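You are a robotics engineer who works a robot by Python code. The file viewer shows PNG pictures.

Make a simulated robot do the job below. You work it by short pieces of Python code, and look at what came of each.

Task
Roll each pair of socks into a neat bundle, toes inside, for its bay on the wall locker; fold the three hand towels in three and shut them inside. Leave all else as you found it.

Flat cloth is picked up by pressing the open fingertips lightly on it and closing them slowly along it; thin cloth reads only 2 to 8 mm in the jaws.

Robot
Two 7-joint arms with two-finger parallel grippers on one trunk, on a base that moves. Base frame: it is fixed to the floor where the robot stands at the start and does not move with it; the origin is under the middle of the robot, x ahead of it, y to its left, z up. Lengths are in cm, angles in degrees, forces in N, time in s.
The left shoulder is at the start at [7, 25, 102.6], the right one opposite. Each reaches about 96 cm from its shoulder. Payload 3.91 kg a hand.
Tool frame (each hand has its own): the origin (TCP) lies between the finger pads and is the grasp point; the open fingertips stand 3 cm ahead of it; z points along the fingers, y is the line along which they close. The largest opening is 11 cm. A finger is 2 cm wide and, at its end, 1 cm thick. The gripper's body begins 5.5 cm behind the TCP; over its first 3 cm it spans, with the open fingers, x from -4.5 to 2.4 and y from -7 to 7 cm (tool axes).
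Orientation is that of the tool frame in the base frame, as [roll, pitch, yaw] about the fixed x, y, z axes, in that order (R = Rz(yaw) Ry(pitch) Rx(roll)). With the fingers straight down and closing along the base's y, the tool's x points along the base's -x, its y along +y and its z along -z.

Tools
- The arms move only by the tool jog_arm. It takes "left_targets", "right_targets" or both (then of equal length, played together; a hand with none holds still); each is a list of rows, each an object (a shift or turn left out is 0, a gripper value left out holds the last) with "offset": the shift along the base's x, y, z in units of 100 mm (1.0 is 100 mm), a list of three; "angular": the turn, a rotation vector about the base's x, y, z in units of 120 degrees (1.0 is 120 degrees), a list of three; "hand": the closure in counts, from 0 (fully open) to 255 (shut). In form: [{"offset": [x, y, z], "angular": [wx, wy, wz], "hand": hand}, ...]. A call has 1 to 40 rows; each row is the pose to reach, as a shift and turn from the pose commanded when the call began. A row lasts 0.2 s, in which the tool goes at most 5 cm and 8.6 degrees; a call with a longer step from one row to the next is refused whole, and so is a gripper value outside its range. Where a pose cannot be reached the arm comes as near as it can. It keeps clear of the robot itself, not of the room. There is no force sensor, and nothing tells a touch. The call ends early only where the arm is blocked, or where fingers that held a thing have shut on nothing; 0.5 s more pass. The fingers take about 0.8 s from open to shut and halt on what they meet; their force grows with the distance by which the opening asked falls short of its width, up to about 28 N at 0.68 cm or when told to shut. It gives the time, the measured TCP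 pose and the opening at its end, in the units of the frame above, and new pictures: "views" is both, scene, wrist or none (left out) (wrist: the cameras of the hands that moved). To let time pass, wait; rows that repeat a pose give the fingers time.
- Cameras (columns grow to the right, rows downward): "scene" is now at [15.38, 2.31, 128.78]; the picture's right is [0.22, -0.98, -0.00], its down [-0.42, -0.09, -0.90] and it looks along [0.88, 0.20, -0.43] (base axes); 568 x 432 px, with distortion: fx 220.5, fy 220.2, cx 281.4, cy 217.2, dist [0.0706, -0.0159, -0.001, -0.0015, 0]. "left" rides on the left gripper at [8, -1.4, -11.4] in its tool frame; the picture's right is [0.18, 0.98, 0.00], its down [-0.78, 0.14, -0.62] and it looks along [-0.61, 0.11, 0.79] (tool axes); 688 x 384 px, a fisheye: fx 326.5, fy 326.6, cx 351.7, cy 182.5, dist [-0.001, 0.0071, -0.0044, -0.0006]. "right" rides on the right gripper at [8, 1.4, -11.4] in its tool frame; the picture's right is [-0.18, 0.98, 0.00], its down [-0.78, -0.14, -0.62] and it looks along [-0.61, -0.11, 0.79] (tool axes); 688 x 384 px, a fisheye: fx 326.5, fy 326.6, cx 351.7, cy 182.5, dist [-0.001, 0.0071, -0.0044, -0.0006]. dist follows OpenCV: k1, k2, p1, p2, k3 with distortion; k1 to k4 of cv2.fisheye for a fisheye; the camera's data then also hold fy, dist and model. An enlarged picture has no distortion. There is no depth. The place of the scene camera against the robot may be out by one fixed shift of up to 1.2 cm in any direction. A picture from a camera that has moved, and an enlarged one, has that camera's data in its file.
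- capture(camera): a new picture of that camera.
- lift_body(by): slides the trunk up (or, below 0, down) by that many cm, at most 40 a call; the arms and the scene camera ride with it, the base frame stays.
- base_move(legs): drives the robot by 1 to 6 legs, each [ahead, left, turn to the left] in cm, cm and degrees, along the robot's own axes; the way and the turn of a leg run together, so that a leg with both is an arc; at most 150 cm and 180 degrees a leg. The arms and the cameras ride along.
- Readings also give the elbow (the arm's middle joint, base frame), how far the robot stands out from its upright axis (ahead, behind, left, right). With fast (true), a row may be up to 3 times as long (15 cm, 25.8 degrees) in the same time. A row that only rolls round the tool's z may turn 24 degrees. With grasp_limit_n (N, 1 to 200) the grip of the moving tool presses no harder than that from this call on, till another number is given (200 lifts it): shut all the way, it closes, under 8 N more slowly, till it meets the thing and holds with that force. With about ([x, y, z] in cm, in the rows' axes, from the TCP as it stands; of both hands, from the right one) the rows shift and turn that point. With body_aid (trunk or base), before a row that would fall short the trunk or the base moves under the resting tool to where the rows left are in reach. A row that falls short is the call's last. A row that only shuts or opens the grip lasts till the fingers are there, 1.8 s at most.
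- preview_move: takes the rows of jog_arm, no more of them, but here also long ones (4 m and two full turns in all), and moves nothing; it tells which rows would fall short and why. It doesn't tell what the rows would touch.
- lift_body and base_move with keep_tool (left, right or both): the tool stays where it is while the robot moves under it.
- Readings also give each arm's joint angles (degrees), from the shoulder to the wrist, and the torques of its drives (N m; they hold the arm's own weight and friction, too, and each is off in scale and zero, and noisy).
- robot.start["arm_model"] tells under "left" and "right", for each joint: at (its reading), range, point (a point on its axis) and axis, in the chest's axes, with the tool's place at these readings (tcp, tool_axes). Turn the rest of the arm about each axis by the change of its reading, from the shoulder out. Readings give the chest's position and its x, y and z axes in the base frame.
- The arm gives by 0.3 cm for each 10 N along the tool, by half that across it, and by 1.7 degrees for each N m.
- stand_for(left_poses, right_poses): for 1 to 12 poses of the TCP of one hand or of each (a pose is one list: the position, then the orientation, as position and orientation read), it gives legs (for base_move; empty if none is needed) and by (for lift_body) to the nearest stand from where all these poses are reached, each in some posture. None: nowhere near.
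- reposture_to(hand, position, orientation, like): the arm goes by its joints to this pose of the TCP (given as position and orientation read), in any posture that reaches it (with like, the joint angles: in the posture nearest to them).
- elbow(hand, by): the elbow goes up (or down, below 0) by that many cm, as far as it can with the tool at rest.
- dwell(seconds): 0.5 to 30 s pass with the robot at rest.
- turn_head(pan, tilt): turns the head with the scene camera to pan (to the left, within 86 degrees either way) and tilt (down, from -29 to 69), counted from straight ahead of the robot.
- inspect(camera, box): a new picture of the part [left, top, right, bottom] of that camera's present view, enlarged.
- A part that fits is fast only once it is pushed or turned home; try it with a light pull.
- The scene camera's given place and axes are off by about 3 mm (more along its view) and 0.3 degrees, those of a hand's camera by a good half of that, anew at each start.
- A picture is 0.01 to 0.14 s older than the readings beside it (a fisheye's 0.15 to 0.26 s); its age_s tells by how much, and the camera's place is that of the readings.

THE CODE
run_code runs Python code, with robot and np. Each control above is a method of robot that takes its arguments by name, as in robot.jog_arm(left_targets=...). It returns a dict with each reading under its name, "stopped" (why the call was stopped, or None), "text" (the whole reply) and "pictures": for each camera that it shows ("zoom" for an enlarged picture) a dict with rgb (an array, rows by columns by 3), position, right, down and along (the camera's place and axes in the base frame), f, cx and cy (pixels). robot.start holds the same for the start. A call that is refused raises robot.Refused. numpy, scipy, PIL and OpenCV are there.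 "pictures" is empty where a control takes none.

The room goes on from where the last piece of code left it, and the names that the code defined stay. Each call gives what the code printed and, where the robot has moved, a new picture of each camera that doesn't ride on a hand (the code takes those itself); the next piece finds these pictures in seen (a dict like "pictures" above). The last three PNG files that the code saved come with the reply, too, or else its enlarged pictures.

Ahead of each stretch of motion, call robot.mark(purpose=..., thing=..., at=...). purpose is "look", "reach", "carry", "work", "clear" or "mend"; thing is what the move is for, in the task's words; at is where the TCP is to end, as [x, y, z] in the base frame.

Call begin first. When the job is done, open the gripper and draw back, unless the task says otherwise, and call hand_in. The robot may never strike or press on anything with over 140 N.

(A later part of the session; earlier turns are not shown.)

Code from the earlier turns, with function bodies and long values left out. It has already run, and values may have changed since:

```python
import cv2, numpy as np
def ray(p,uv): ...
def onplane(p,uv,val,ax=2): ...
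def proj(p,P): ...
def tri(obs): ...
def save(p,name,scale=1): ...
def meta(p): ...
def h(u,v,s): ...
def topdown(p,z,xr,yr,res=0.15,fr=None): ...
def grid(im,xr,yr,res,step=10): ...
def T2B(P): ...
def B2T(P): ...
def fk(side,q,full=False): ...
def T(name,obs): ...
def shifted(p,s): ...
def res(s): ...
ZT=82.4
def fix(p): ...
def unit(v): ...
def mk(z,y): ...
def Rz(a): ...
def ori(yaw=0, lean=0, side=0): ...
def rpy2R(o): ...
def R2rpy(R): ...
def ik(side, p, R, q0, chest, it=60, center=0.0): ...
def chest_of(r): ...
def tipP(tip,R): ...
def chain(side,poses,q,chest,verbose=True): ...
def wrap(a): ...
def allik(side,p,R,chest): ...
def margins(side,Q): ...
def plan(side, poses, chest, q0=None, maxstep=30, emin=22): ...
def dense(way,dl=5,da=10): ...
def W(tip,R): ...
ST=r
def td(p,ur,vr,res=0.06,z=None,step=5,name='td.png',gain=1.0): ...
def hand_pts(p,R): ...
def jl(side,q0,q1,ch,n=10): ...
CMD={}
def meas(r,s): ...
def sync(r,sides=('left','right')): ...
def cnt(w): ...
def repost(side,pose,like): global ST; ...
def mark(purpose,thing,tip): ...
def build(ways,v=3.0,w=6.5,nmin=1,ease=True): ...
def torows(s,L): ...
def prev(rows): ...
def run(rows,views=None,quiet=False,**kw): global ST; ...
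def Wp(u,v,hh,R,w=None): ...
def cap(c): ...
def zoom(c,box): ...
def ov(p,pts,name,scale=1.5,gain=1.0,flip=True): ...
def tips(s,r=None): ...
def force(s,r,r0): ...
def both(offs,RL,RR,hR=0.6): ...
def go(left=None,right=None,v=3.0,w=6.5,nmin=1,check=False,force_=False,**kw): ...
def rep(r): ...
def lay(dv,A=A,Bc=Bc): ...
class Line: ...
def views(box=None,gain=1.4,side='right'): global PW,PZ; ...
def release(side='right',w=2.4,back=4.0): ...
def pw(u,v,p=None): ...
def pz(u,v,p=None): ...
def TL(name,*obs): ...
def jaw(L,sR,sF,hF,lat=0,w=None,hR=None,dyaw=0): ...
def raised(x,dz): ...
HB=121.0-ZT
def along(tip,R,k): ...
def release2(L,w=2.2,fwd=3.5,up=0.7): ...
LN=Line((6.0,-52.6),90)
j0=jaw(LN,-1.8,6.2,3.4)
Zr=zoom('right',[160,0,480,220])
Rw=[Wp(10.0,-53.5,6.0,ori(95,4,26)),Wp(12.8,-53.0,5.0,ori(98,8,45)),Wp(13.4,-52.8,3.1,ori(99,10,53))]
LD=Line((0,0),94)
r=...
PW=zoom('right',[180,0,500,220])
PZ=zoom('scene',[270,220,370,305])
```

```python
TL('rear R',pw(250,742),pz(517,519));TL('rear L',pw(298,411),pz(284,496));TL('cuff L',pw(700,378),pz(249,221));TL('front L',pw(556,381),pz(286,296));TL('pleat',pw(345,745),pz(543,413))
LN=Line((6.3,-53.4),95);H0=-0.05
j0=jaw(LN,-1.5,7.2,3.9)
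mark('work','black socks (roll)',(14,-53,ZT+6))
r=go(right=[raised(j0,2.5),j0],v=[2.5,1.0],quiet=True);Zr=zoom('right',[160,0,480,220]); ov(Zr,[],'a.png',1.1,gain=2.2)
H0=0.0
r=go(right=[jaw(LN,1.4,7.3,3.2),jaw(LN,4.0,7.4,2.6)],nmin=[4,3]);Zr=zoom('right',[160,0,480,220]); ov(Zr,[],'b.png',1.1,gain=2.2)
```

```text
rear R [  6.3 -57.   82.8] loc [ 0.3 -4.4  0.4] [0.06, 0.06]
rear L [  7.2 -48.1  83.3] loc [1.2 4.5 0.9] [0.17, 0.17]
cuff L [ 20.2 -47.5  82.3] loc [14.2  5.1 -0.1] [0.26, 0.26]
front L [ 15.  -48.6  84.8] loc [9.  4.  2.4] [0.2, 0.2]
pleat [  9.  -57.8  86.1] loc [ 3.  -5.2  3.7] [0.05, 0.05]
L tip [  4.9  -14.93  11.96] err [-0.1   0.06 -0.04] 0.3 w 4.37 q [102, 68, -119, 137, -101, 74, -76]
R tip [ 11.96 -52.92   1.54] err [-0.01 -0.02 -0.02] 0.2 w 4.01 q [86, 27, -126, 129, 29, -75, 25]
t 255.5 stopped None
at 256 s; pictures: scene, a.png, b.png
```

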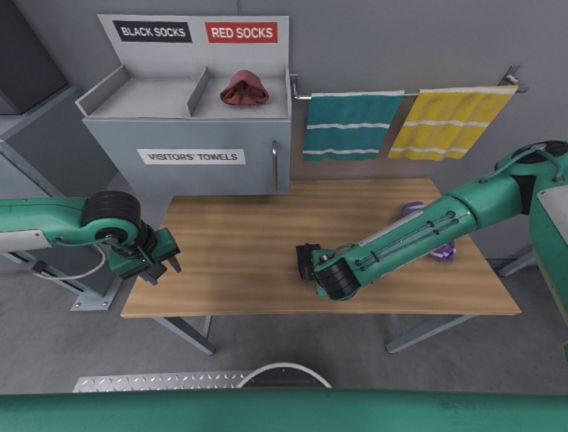

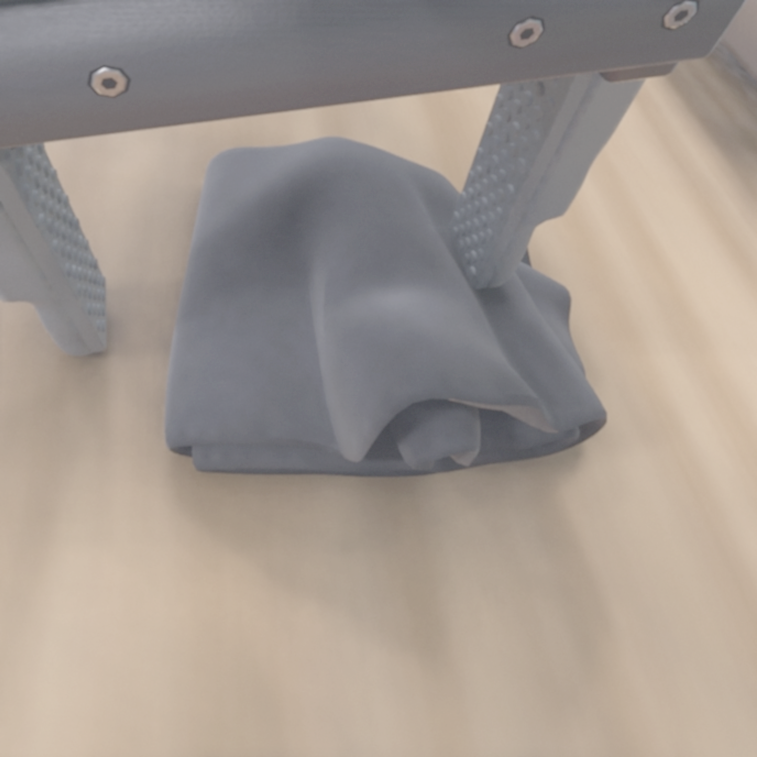

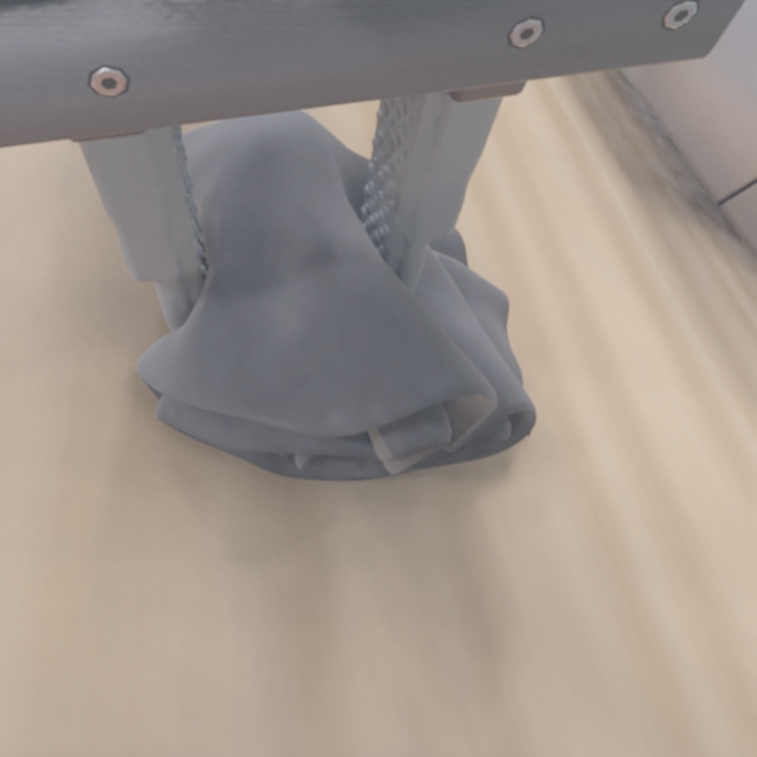

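```python
r=go(right=[jaw(LN,5.6,7.7,2.3),LN.wp(6.7,1.35,-38,0)],nmin=[2,3],grasp_limit_n=16,quiet=True);print(r['right_width']);Zr=zoom('right',[160,0,480,220]); ov(Zr,[],'a.png',1.1,gain=2.2)
assert r['right_width']>0.9
r=go(right=[Wp(12.0,-53.2,3.8,ori(95,0,-22)),Wp(9.0,-54.2,5.8,ori(96,0,5))],v=1.6);PW=zoom('right',[140,0,480,240]); ov(PW,[],'b.png',1.1,gain=2.2)
PZ=zoom('scene',[265,215,375,310]);td(PZ,(0,32),(-66,-40),0.04,z=ZT+0.6,gain=2.2);
```

```text
2.02
L tip [  4.89 -14.92  11.97] err [-0.1   0.07 -0.03] 0.3 w 4.37 q [101, 68, -119, 137, -101, 74, -76]
R tip [  9.03 -54.25   5.73] err [ 0.03 -0.07 -0.07] 0.3 w 1.75 q [94, 31, -118, 120, 85, -66, -8]
t 259.3 stopped None
at 259 s; pictures: scene, a.png, b.png, td.png
```

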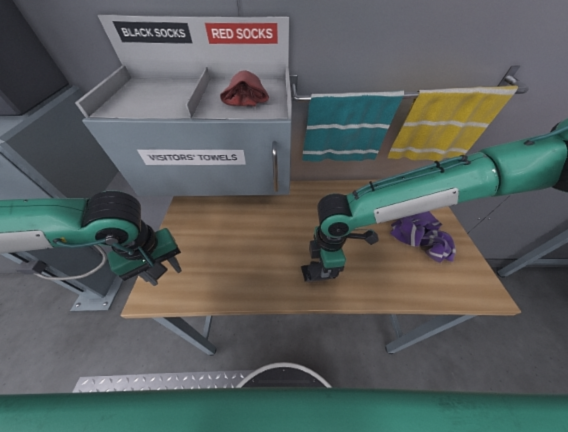

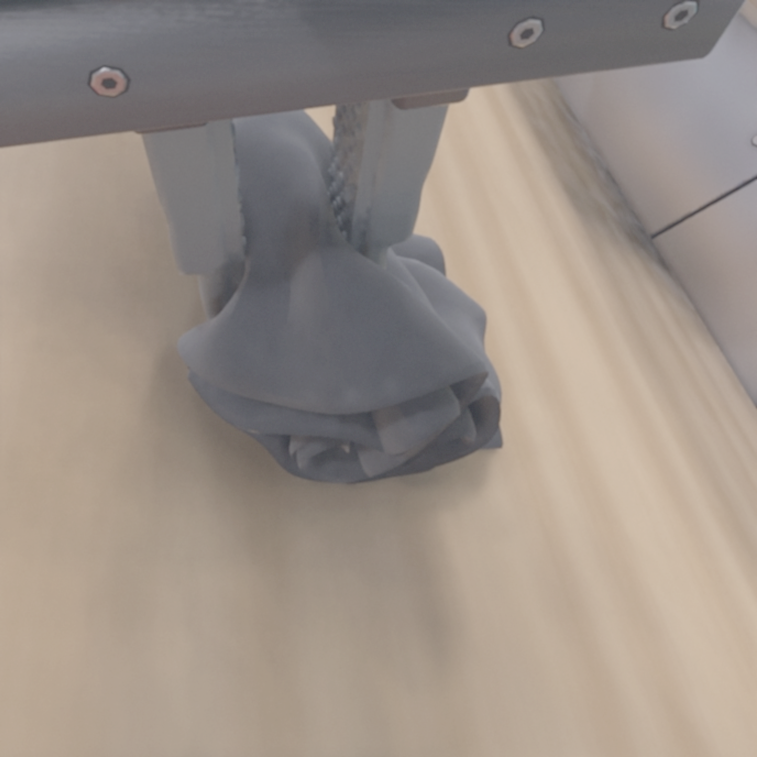

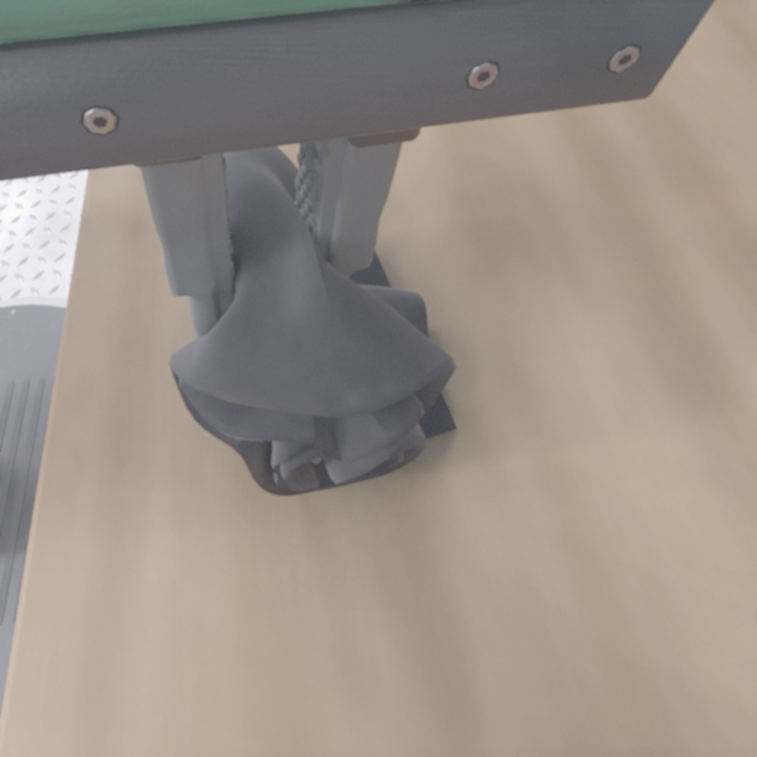

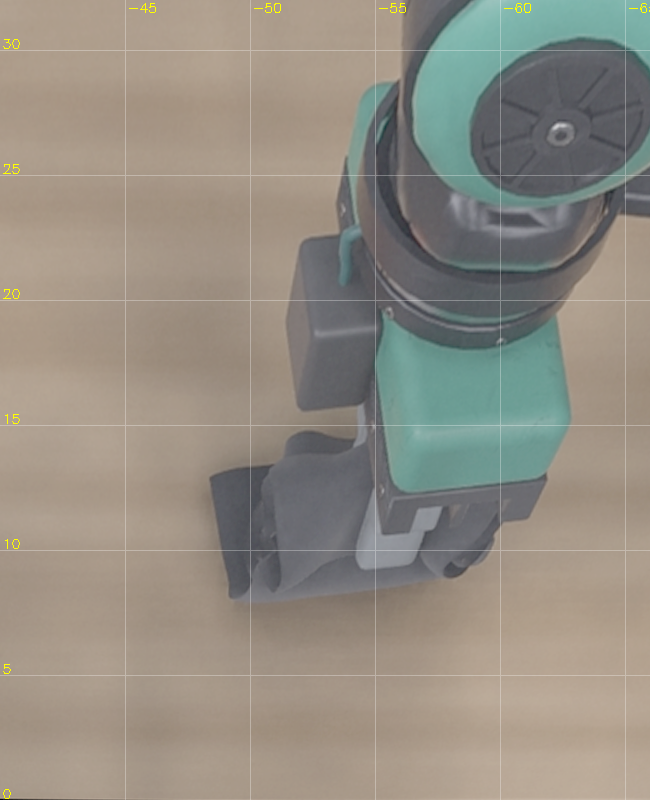

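```python
Rw=[Wp(11.2,-53.7,5.6,ori(98,4,28)),Wp(12.9,-53.3,4.6,ori(99,8,45)),Wp(13.2,-53.2,3.2,ori(100,10,53))]
r=go(right=Rw,v=1.4,quiet=True);PW=zoom('right',[160,0,480,220]); ov(PW,[],'a.png',1.1,gain=2.2)
LD=Line((0,0),95)
r=go(right=release2(LD,4.4,4.8,1.3)+[Wp(18,-55,10,ori(97,8,28),7),Wp(15,-60,13,ori(90,8,5),9)],nmin=[2,3,1,1],v=2.5,grasp_limit_n=200);PW=zoom('right',[180,20,500,240]); ov(PW,[],'b.png',1.5,gain=2.2)
PZ=zoom('scene',[283,240,353,300]);ov(PZ,[],'z.png',1.5,gain=2.2,flip=False);
```

```text
L tip [  4.88 -14.93  11.98] err [-0.12  0.06 -0.02] 0.3 w 4.37 q [101, 68, -119, 137, -101, 74, -76]
R tip [ 15.04 -60.05  12.95] err [ 0.01 -0.05 -0.05] 0.5 w 9.05 q [101, 45, -114, 117, 97, -66, -22]
t 264.9 stopped None
at 265 s; pictures: scene, a.png, b.png, z.png
```

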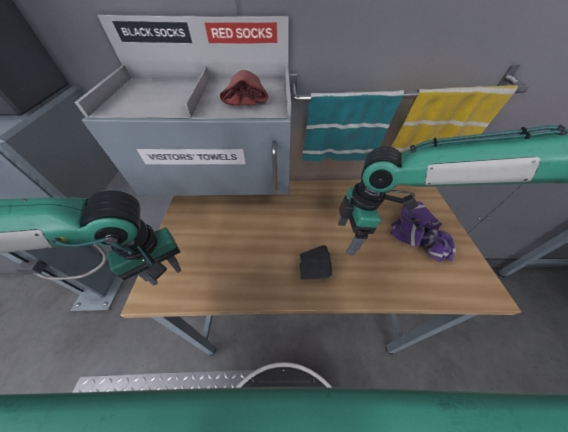

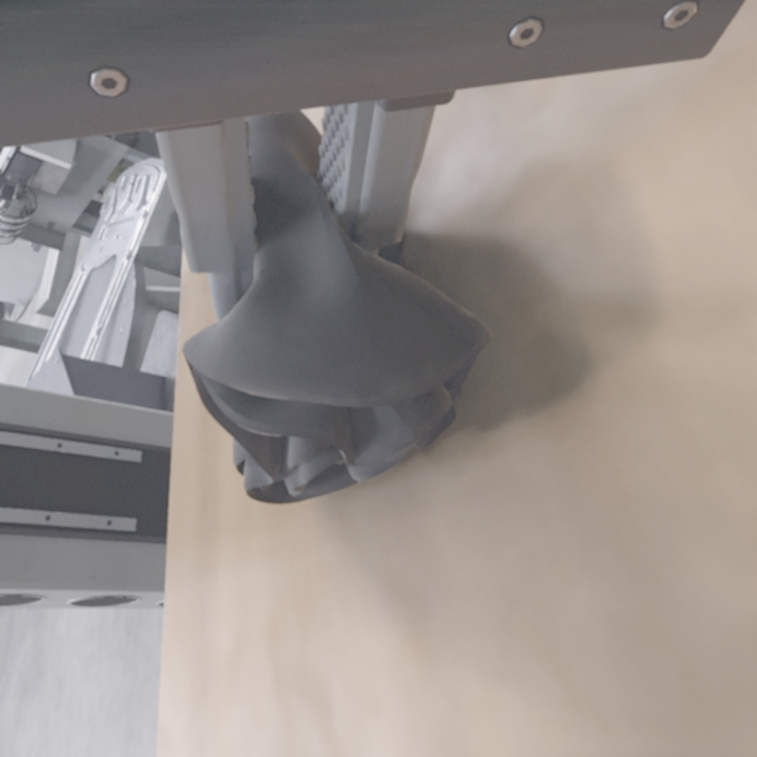

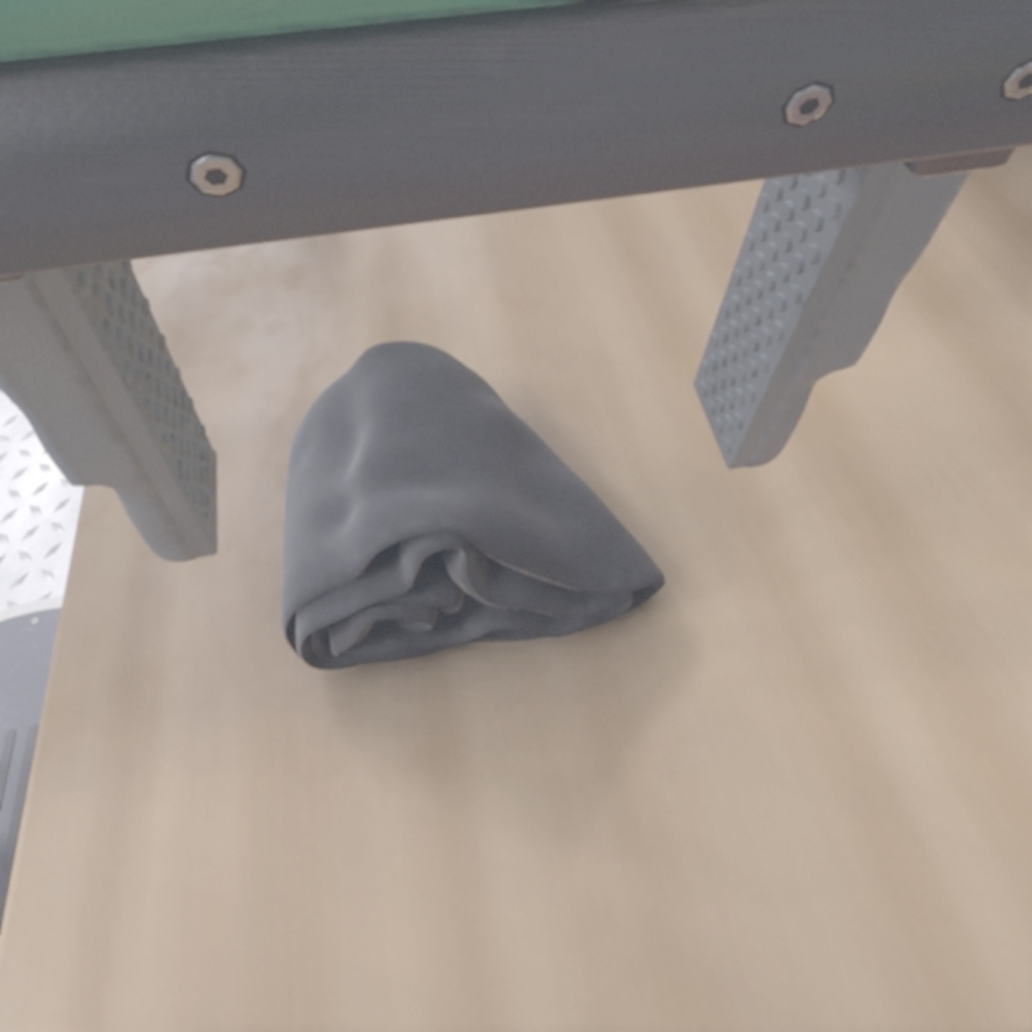

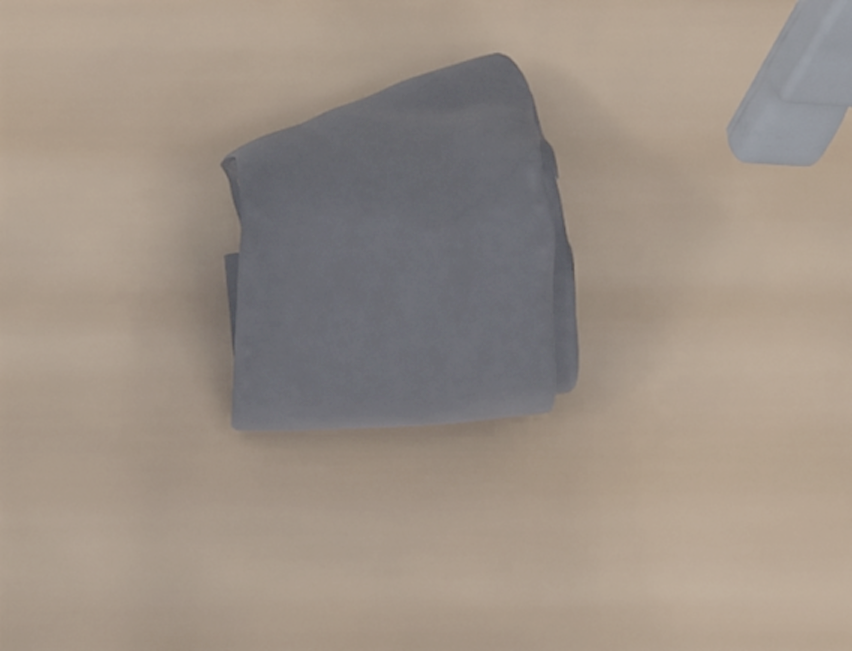

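```python
td(PZ,(3,24),(-64,-43),0.03,z=ZT+1.2,gain=2.2);td(PW,(3,24),(-64,-43),0.03,z=ZT+1.2,gain=2.2,name='td2.png');
ch=chest_of(ST);q0=np.array(ST['left_joint angles'])
for yw in(-80,):
  for ln in(20,30):
    way=[(CMD['left'][0],CMD['left'][1]),W((12,-46,ZT+9),ori(yw,ln)),W((12.5,-54,ZT),ori(yw,ln)),W((13,-48,ZT+20),ori(-55,ln)),W((18,-30,ZT+48),ori(-20,ln)),W((42,-12,ZT+HB+8),ori(-5,ln)),W((42,-11,ZT+HB),ori(-5,ln))]
    for q in(q0,None):
        m,path=plan('left',dense(way if q is not None else way[1:]),ch,q0=q)
        print(yw,ln,m);print(None if path is None else np.round(path[::5]))
```

```text
-80 20 14.568193067172444
[[  88.   70. -103.  137. -101.   80.  -78.]
 [  81.   51.  -98.  134. -111.   75. -107.]
 [  97.   30. -117.  124. -107.   51. -142.]
 [  95.    4. -128.  103. -106.   34. -153.]
 [ 109.   20. -110.  120.  -97.   55. -132.]
 [ 128.   38. -101.  118.  -73.   74. -131.]
 [ 128.   44. -104.   94.  -74.   85. -143.]
 [ 106.   44.  -90.   75.  -90.   85. -153.]]
-80 20 29.639630295194365
[[  92.   25. -112.  117.   76.  -51.   17.]
 [  91.   15. -111.  112.   71.  -52.   33.]
 [ 110.   30.  -99.  122.   90.  -68.   50.]
 [ 133.   42.  -99.  111.  112.  -84.   50.]
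 [ 124.   41. -106.   78.  104.  -84.   28.]]
-80 30 14.555871392937433
[[  88.   70. -103.  137. -101.   80.  -78.]
 [  86.   53. -105.  136. -114.   68. -105.]
 [  96.   34. -119.  126. -117.   43. -138.]
 [  88.   12. -124.  106. -121.   30. -148.]
 [ 105.   25. -109.  126. -112.   52. -124.]
 [ 125.   43.  -98.  125.  -85.   70. -124.]
 [ 121.   49.  -93.  102.  -85.   82. -138.]
 [ 110.   49.  -97.   84.  -93.   74. -148.]]
-80 30 23.57301186578161
[[  87.   31. -110.  120.   69.  -43.   16.]
 [  83.   22. -106.  116.   58.  -49.   35.]
 [ 101.   34.  -92.  128.   76.  -68.   54.]
 [ 126.   46.  -88.  118.  100.  -84.   55.]
 [ 126.   46. -108.   87.   99.  -74.   33.]]
at 265 s; pictures: td.png, td2.png
```

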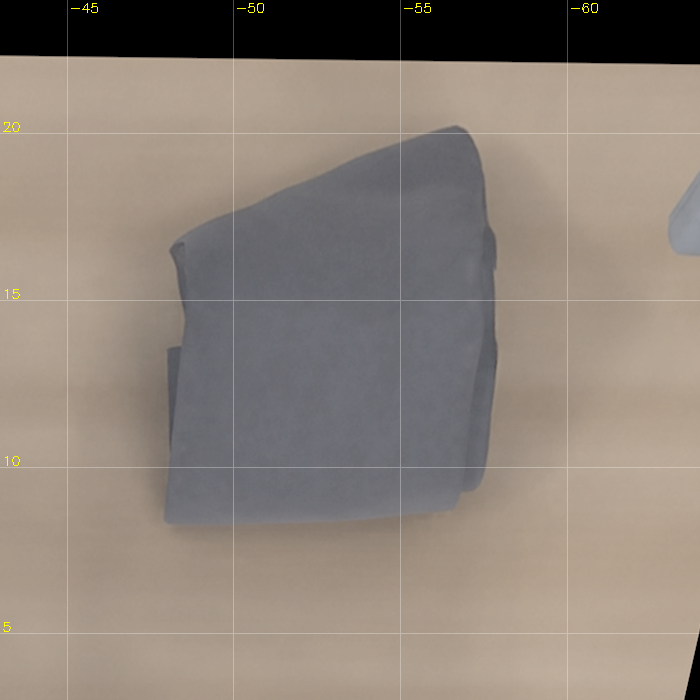

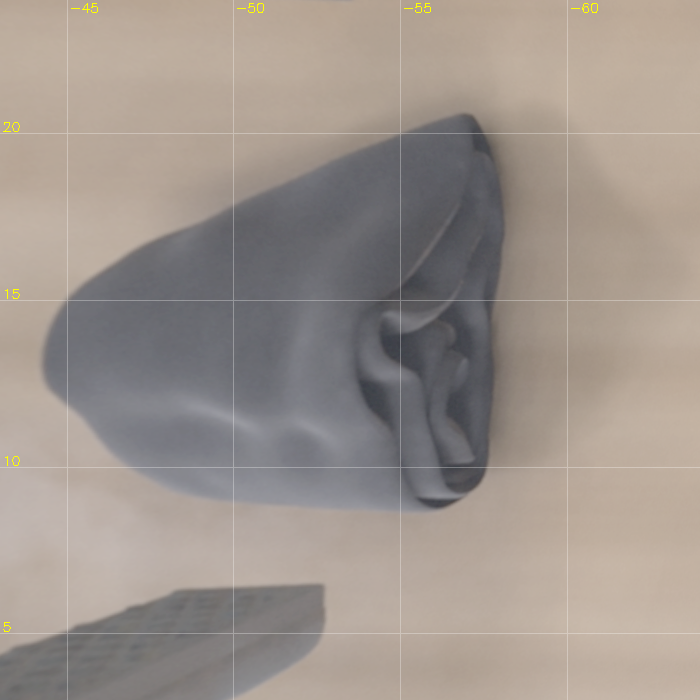

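```python
RC=ori(-78,15);t0=np.array([13.5,-52.6,0.42])
Lw=[Wp(10,-36,11,ori(-28,8),9),Wp(*along(t0,RC,7),RC,11),Wp(*t0,RC,11)]
Rw=[Wp(15,-72,17,ori(65,12)),Wp(15,-77,19,ori(45,15)),Wp(15,-77,19,ori(45,15))]
mark('reach','black socks (bundle)',(13.5,-52.6,ZT+3))
r=go(Lw,Rw,v=[4,3,1.3]);Zr=zoom('left',[190,0,530,230]); ov(Zr,[],'a.png',1.1,gain=2.2)
```

```text
L tip [ 13.51 -52.52   0.35] err [ 0.    0.08 -0.07] 0.4 w 10.87 q [86, 10, -116, 102, -107, 50, -159]
R tip [ 15.05 -77.02  18.92] err [ 0.05 -0.02 -0.08] 0.2 w 9.05 q [111, 76, -114, 125, 90, -69, 3]
t 270.6 stopped None
at 271 s; pictures: scene, a.png
```

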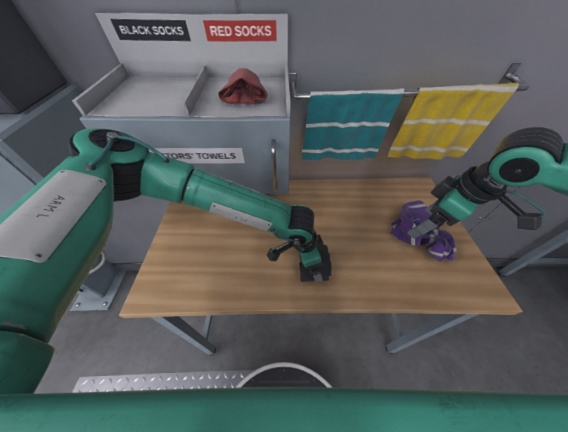

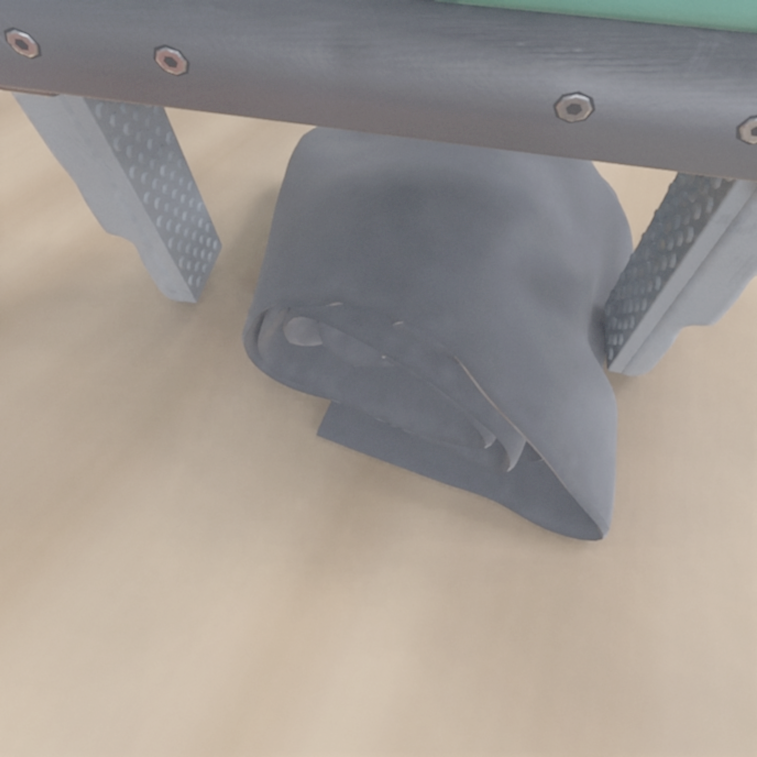

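```python
mark('carry','black socks (bundle to its bay)',(42,-11,124))
r=go([Wp(*t0,RC,7.5),Wp(*t0,RC,0)],nmin=[1,1],grasp_limit_n=5);Zr=zoom('left',[190,0,530,230]); ov(Zr,[],'a.png',1.1,gain=2.2)
r=go([Wp(13,-51.5,6,RC),Wp(12.5,-48,13,ori(-66,16))],v=2.0);Zr=zoom('left',[190,0,530,230]); ov(Zr,[],'b.png',1.1,gain=2.2)
PZ=zoom('scene',[250,200,350,290]);ov(PZ,[],'z.png',1.5,gain=2,flip=False);
```

```text
L tip [ 13.45 -52.58   0.37] err [-0.05  0.01 -0.05] 0.4 w 2.99 q [86, 10, -116, 102, -106, 51, -159]
R tip [ 15.05 -77.02  18.92] err [ 0.05 -0.02 -0.08] 0.2 w 9.05 q [111, 76, -114, 125, 90, -69, 3]
t 276.9 stopped None
L tip [ 12.51 -47.95  13.02] err [0.01 0.04 0.03] 0.4 w 2.66 q [97, 20, -109, 117, -101, 59, -145]
R tip [ 15.04 -77.02  18.93] err [ 0.04 -0.02 -0.07] 0.2 w 9.05 q [111, 76, -114, 125, 90, -69, 3]
t 279.2 stopped None
at 280 s; pictures: scene, a.png, b.png, z.png
```

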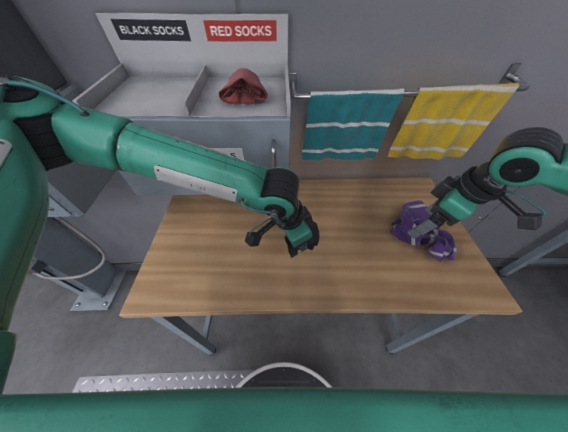

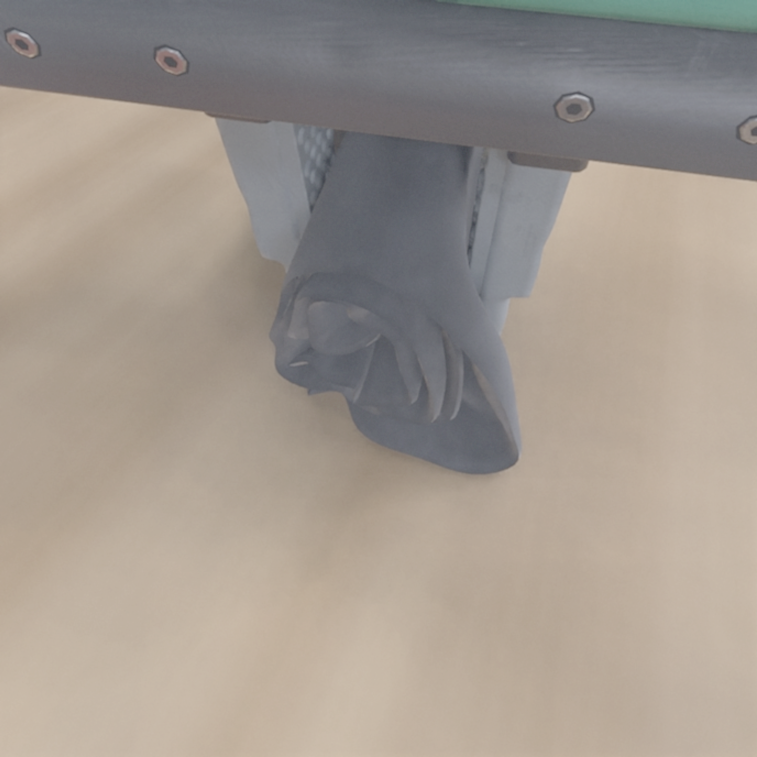

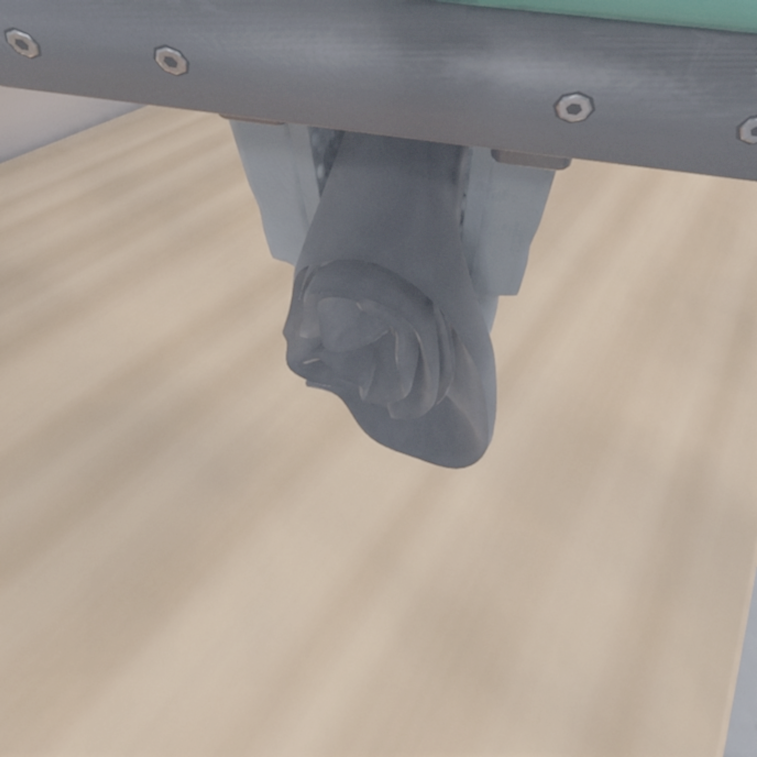

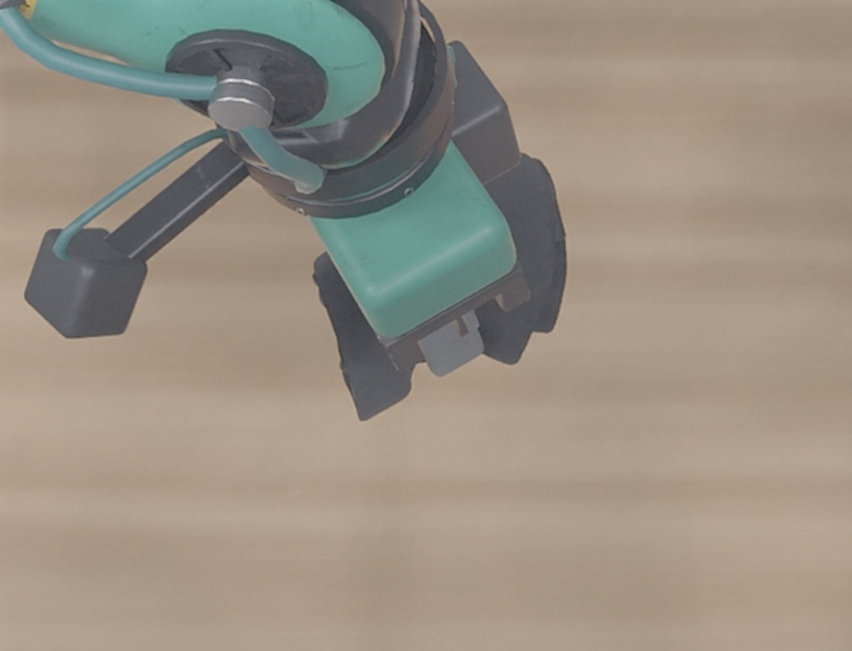

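```python
RB=ori(-3,15,-4)
Lw=[Wp(13,-39,28,ori(-45,15)),Wp(19,-25,HB+8,ori(-18,15)),Wp(35,-13.5,HB+9,RB),Wp(42.5,-11,HB+3.2,RB),Wp(42.7,-11.4,HB+0.75,RB)]
r=go(Lw,v=[3.5,3.5,3.5,2,1]);Zr=zoom('left',[190,0,530,230]); ov(Zr,[],'a.png',1.1,gain=2.2)
```

```text
L tip [ 42.73 -11.33  39.37] err [0.03 0.05 0.02] 0.3 w 2.38 q [114, 40, -102, 67, -77, 84, -156]
R tip [ 15.05 -77.05  18.9 ] err [ 0.05 -0.04 -0.1 ] 0.2 w 9.05 q [111, 76, -114, 125, 90, -69, 3]
t 285.5 stopped None
at 286 s; pictures: scene, a.png
```

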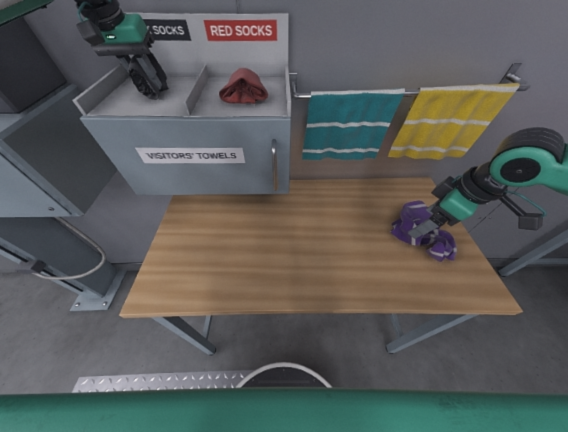

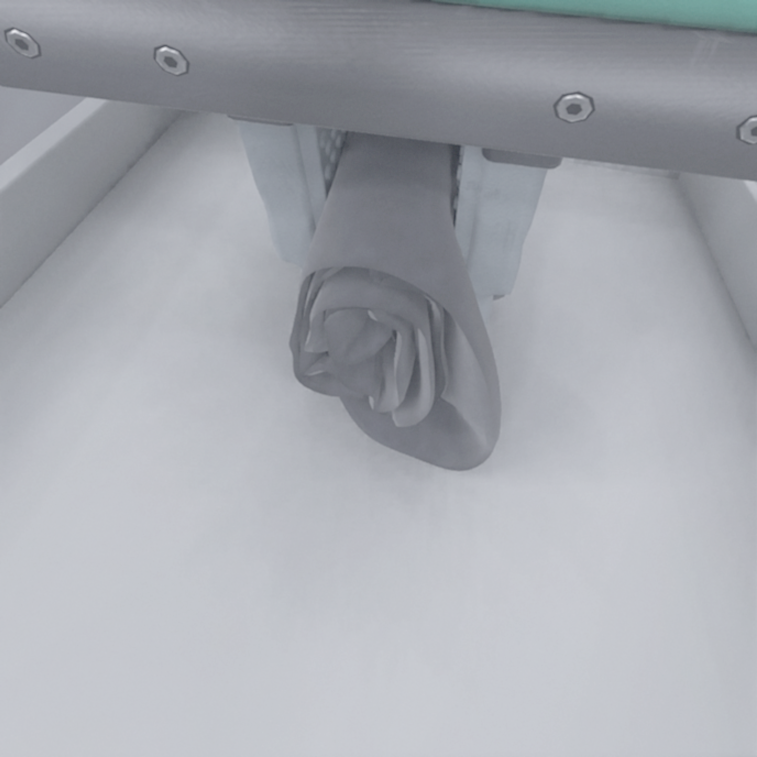

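```python
rep(ST)
mark('clear','black socks (bundle)',(22,-10,134))
r=go([Wp(42.7,-11.4,HB+0.85,RB,4.5),Wp(42.7,-11.1,HB+1.0,RB,8.5),Wp(42.7,-11,HB+1.1,RB,10.8)],nmin=[2,3,1],grasp_limit_n=200,quiet=True);Zr=zoom('left',[190,0,530,230]); ov(Zr,[],'a.png',1.1,gain=1.6)
r=go([Wp(41,-11,HB+8,RB),Wp(24,-6,HB+10,ori(-3,15))],v=3);Zr=zoom('left',[230,60,470,240]); ov(Zr,[],'b.png',1.3,gain=1.8)
PZ=zoom('scene',[100,50,300,130]);ov(PZ,[],'z.png',2,gain=1.8,flip=False);
```

```text
L tip [ 42.73 -11.33  39.37] err [0.03 0.05 0.02] 0.3 w 2.38 q [114, 40, -102, 67, -77, 84, -156]
R tip [ 15.05 -77.05  18.9 ] err [ 0.05 -0.04 -0.1 ] 0.2 w 9.05 q [111, 76, -114, 125, 90, -69, 3]
t 285.5 stopped None
L tip [23.87 -5.96 48.58] err [-0.16  0.03 -0.03] 0.6 w 10.78 q [131, 60, -101, 98, -75, 99, -145]
R tip [ 15.   -77.02  18.94] err [-0.   -0.02 -0.06] 0.2 w 9.05 q [111, 76, -114, 125, 90, -69, 3]
t 290.5 stopped None
at 290 s; pictures: scene, a.png, b.png, z.png
```

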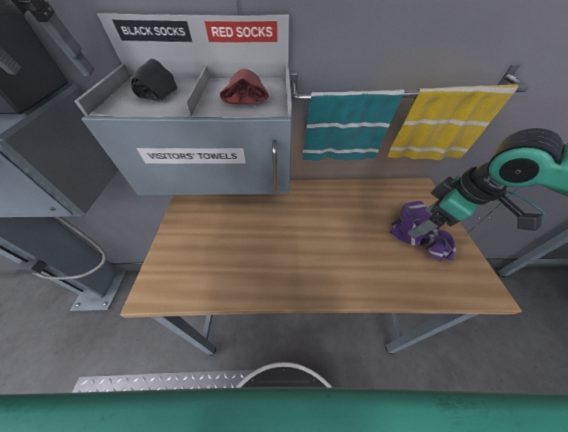

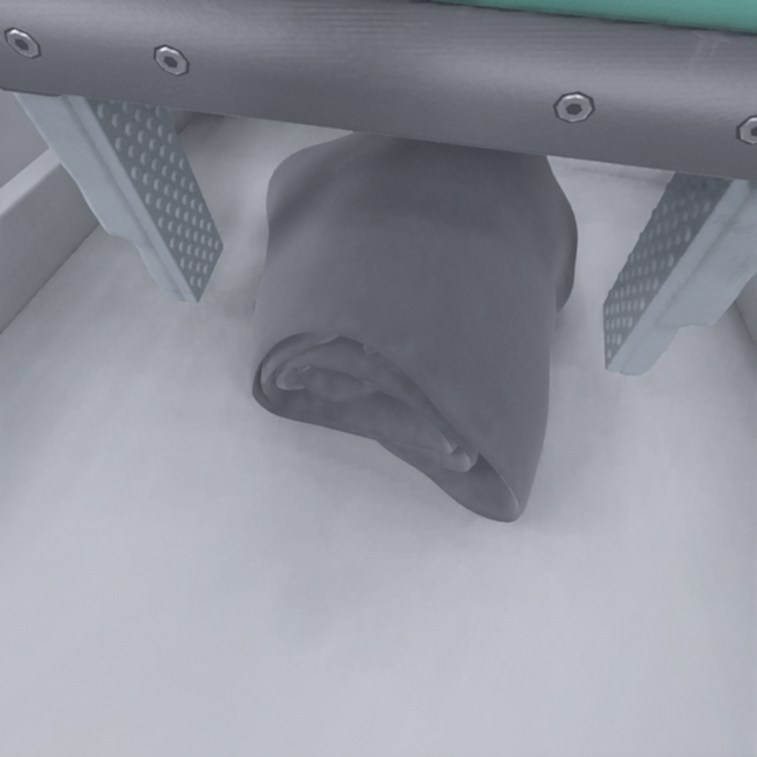

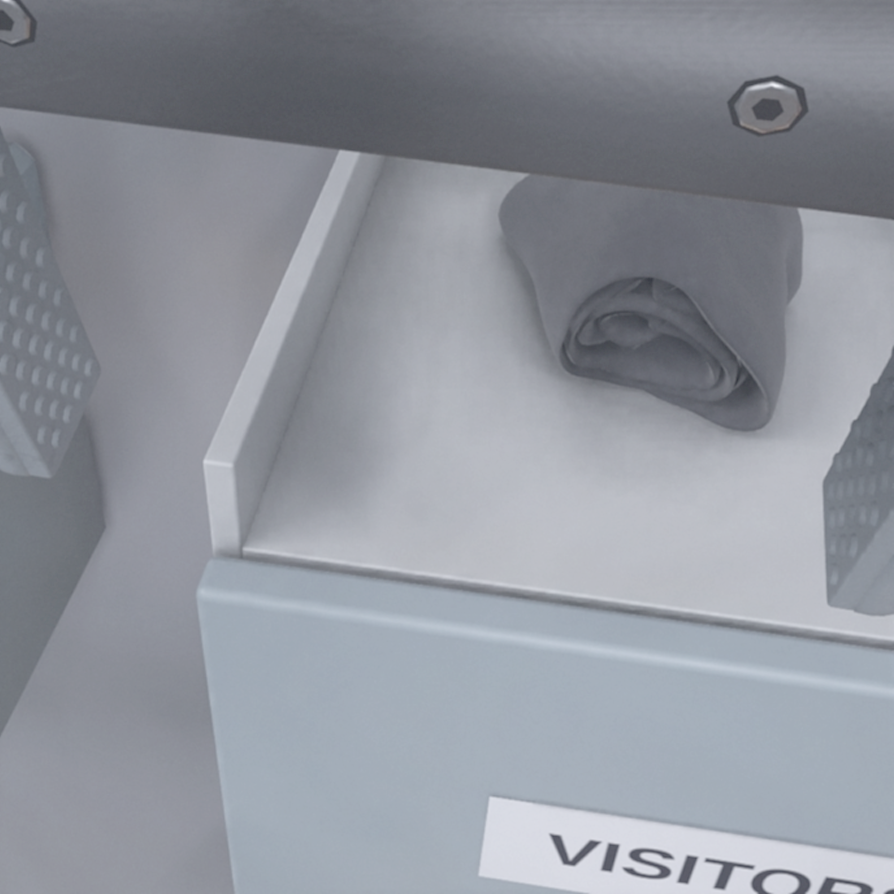

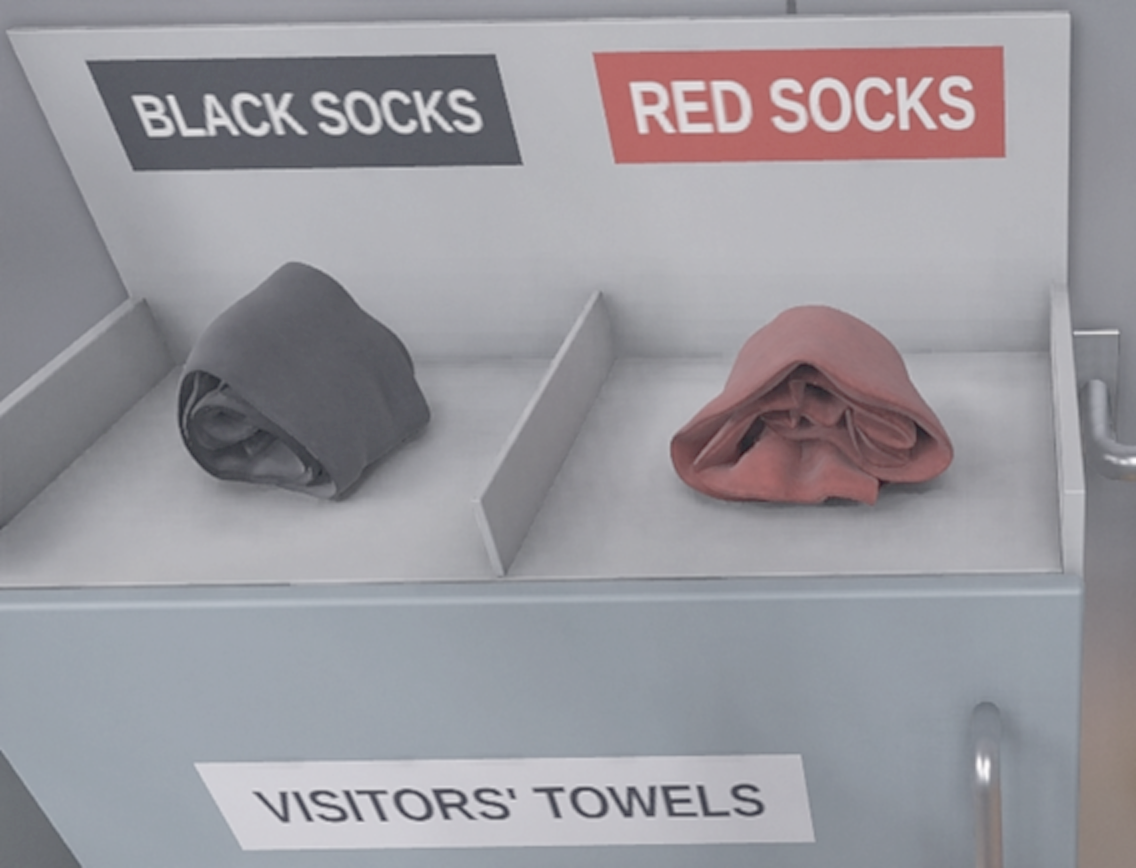

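```python
RB=ori(4,25);t0=np.array([43.2,-33.7,HB+0.65])
Rw=[Wp(17,-60,HB+2,ori(28,22),11),Wp(27,-42,HB+11,ori(12,25)),Wp(*along(t0,RB,9),RB),Wp(*along(t0,RB,5.5),RB)]
Lw=[Wp(15,-8,HB+4,ori(-3,10),6),Wp(8,-12,30,ori(10,5)),Wp(6,-16,20,ori(20,0),4),Wp(6,-17,18,ori(22,0))]
mark('mend','red socks (fetch the loose bundle to roll it again)',t0+[0,0,ZT+3])
r=go(Lw,Rw,v=[4,4,3.5,2]);Zr=zoom('right',[150,0,490,230]); ov(Zr,[(43.2,-33.7+k,121) for k in(-5.5,5.5)],'a.png',1.1,gain=1.5)
```

```text
L tip [  6.01 -16.92  17.96] err [ 0.    0.06 -0.04] 0.4 w 4.1 q [111, 64, -117, 137, -90, 78, -87]
R tip [ 40.92 -33.93  44.13] err [ 0.03 -0.07 -0.11] 0.3 w 10.96 q [118, -4, -104, 53, 102, -80, 52]
t 295.4 stopped None
at 295 s; pictures: scene, a.png
```

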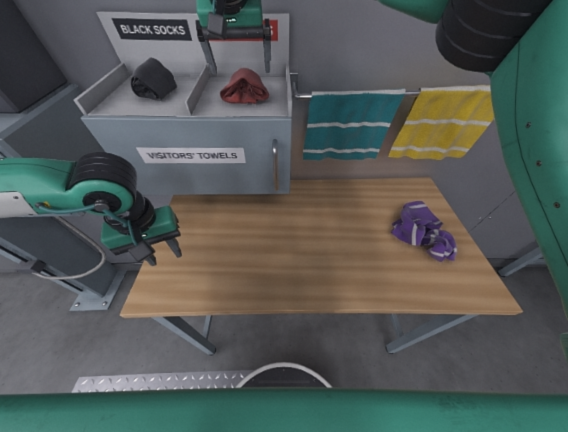

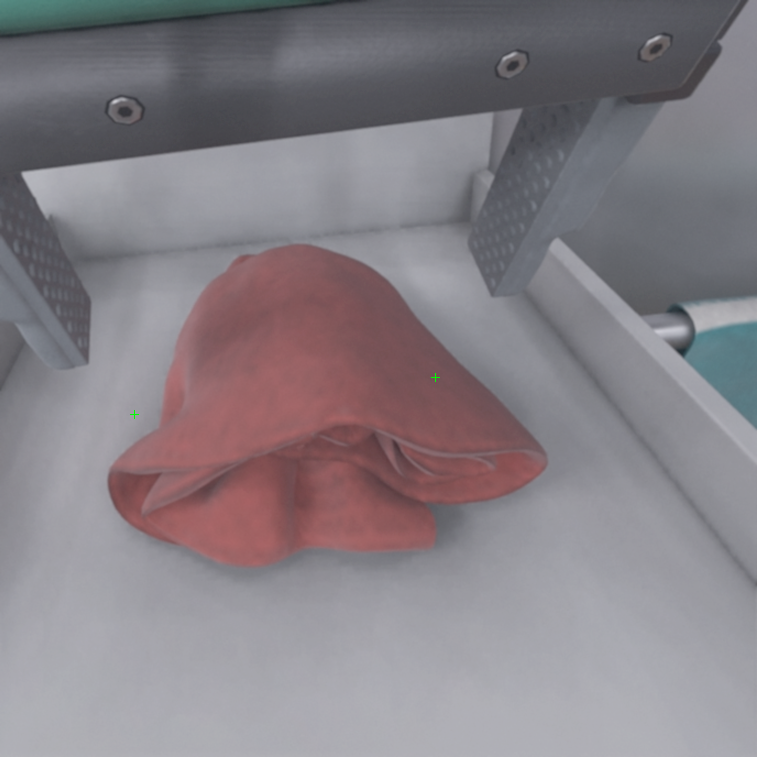

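```python
t0=np.array([43.4,-34.1,HB+0.7])
r=go(right=[Wp(*t0,RB)],v=1.5,quiet=True)
r=go(right=[Wp(*t0,RB,7.5),Wp(*t0,RB,0)],nmin=[1,1],grasp_limit_n=8,quiet=True);print(r['right_width'])
assert r['right_width']>1.3
LG=Line((27,-69),55)
Rw=[Wp(40.5,-34.5,HB+8,RB),Wp(21,-48,HB+7,ori(22,22)),Wp(16,-60,22,ori(45,15,-10)),Wp(*LG.pt(-3.5),6,ori(55,10,-32)),Wp(*LG.pt(-6.5),2.4,ori(55,10,-48))]
mark('mend','red socks (set down to unroll)',Rw[-1][0])
r=go(right=Rw,v=[2.5,3.5,3.5,3,1.3]);Zr=zoom('right',[150,0,490,230]); ov(Zr,[],'a.png',1.1,gain=1.5)
```

```text
2.57
L tip [  6.03 -16.95  17.93] err [ 0.03  0.03 -0.07] 0.6 w 4.1 q [111, 64, -117, 137, -90, 78, -86]
R tip [ 21.68 -65.26   2.33] err [ 0.    0.01 -0.07] 0.1 w 2.18 q [83, 36, -126, 121, 19, -88, 47]
t 309.5 stopped None
at 310 s; pictures: scene, a.png
```

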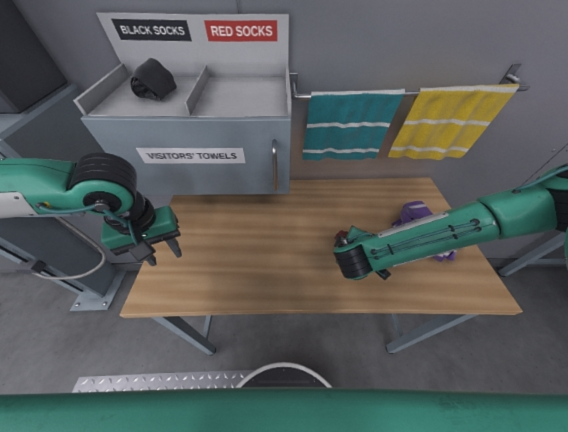

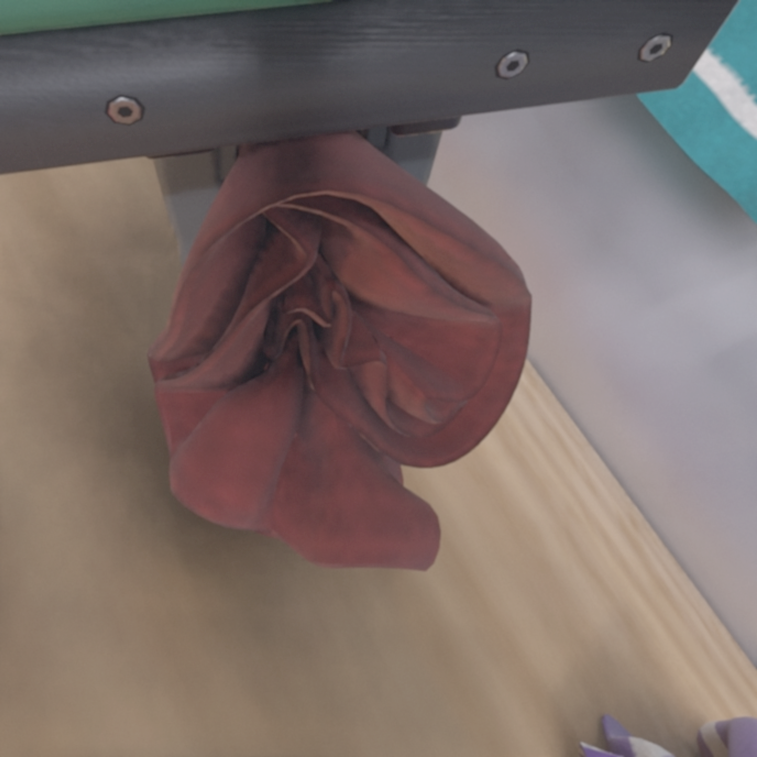

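```python
x=release(w=6.5)[0]
r=go(right=[x,(x[0]+np.r_[-LG.d*6,2.0],x[1],6.5),Wp(*LG.pt(-10),12,ori(55,10,-25),4),Wp(*LG.pt(0),14,ori(55,0,10),3)],nmin=[3,3,1,1],v=2.5,grasp_limit_n=200)
PW=cap('right');ov(PW,[],'r.png',gain=1.4)
PZ=zoom('scene',[295,200,405,300]);ov(PZ,[],'z.png',1.5,gain=1.6,flip=False);
```

```text
L tip [  5.97 -16.93  18.01] err [-0.03  0.05  0.01] 0.6 w 4.1 q [111, 64, -117, 137, -89, 78, -86]
R tip [ 27.   -69.02  13.95] err [-0.01 -0.04 -0.05] 0.4 w 3.02 q [94, 45, -103, 92, 102, -81, -11]
t 316.3 stopped None
at 316 s; pictures: scene, r.png, z.png
```

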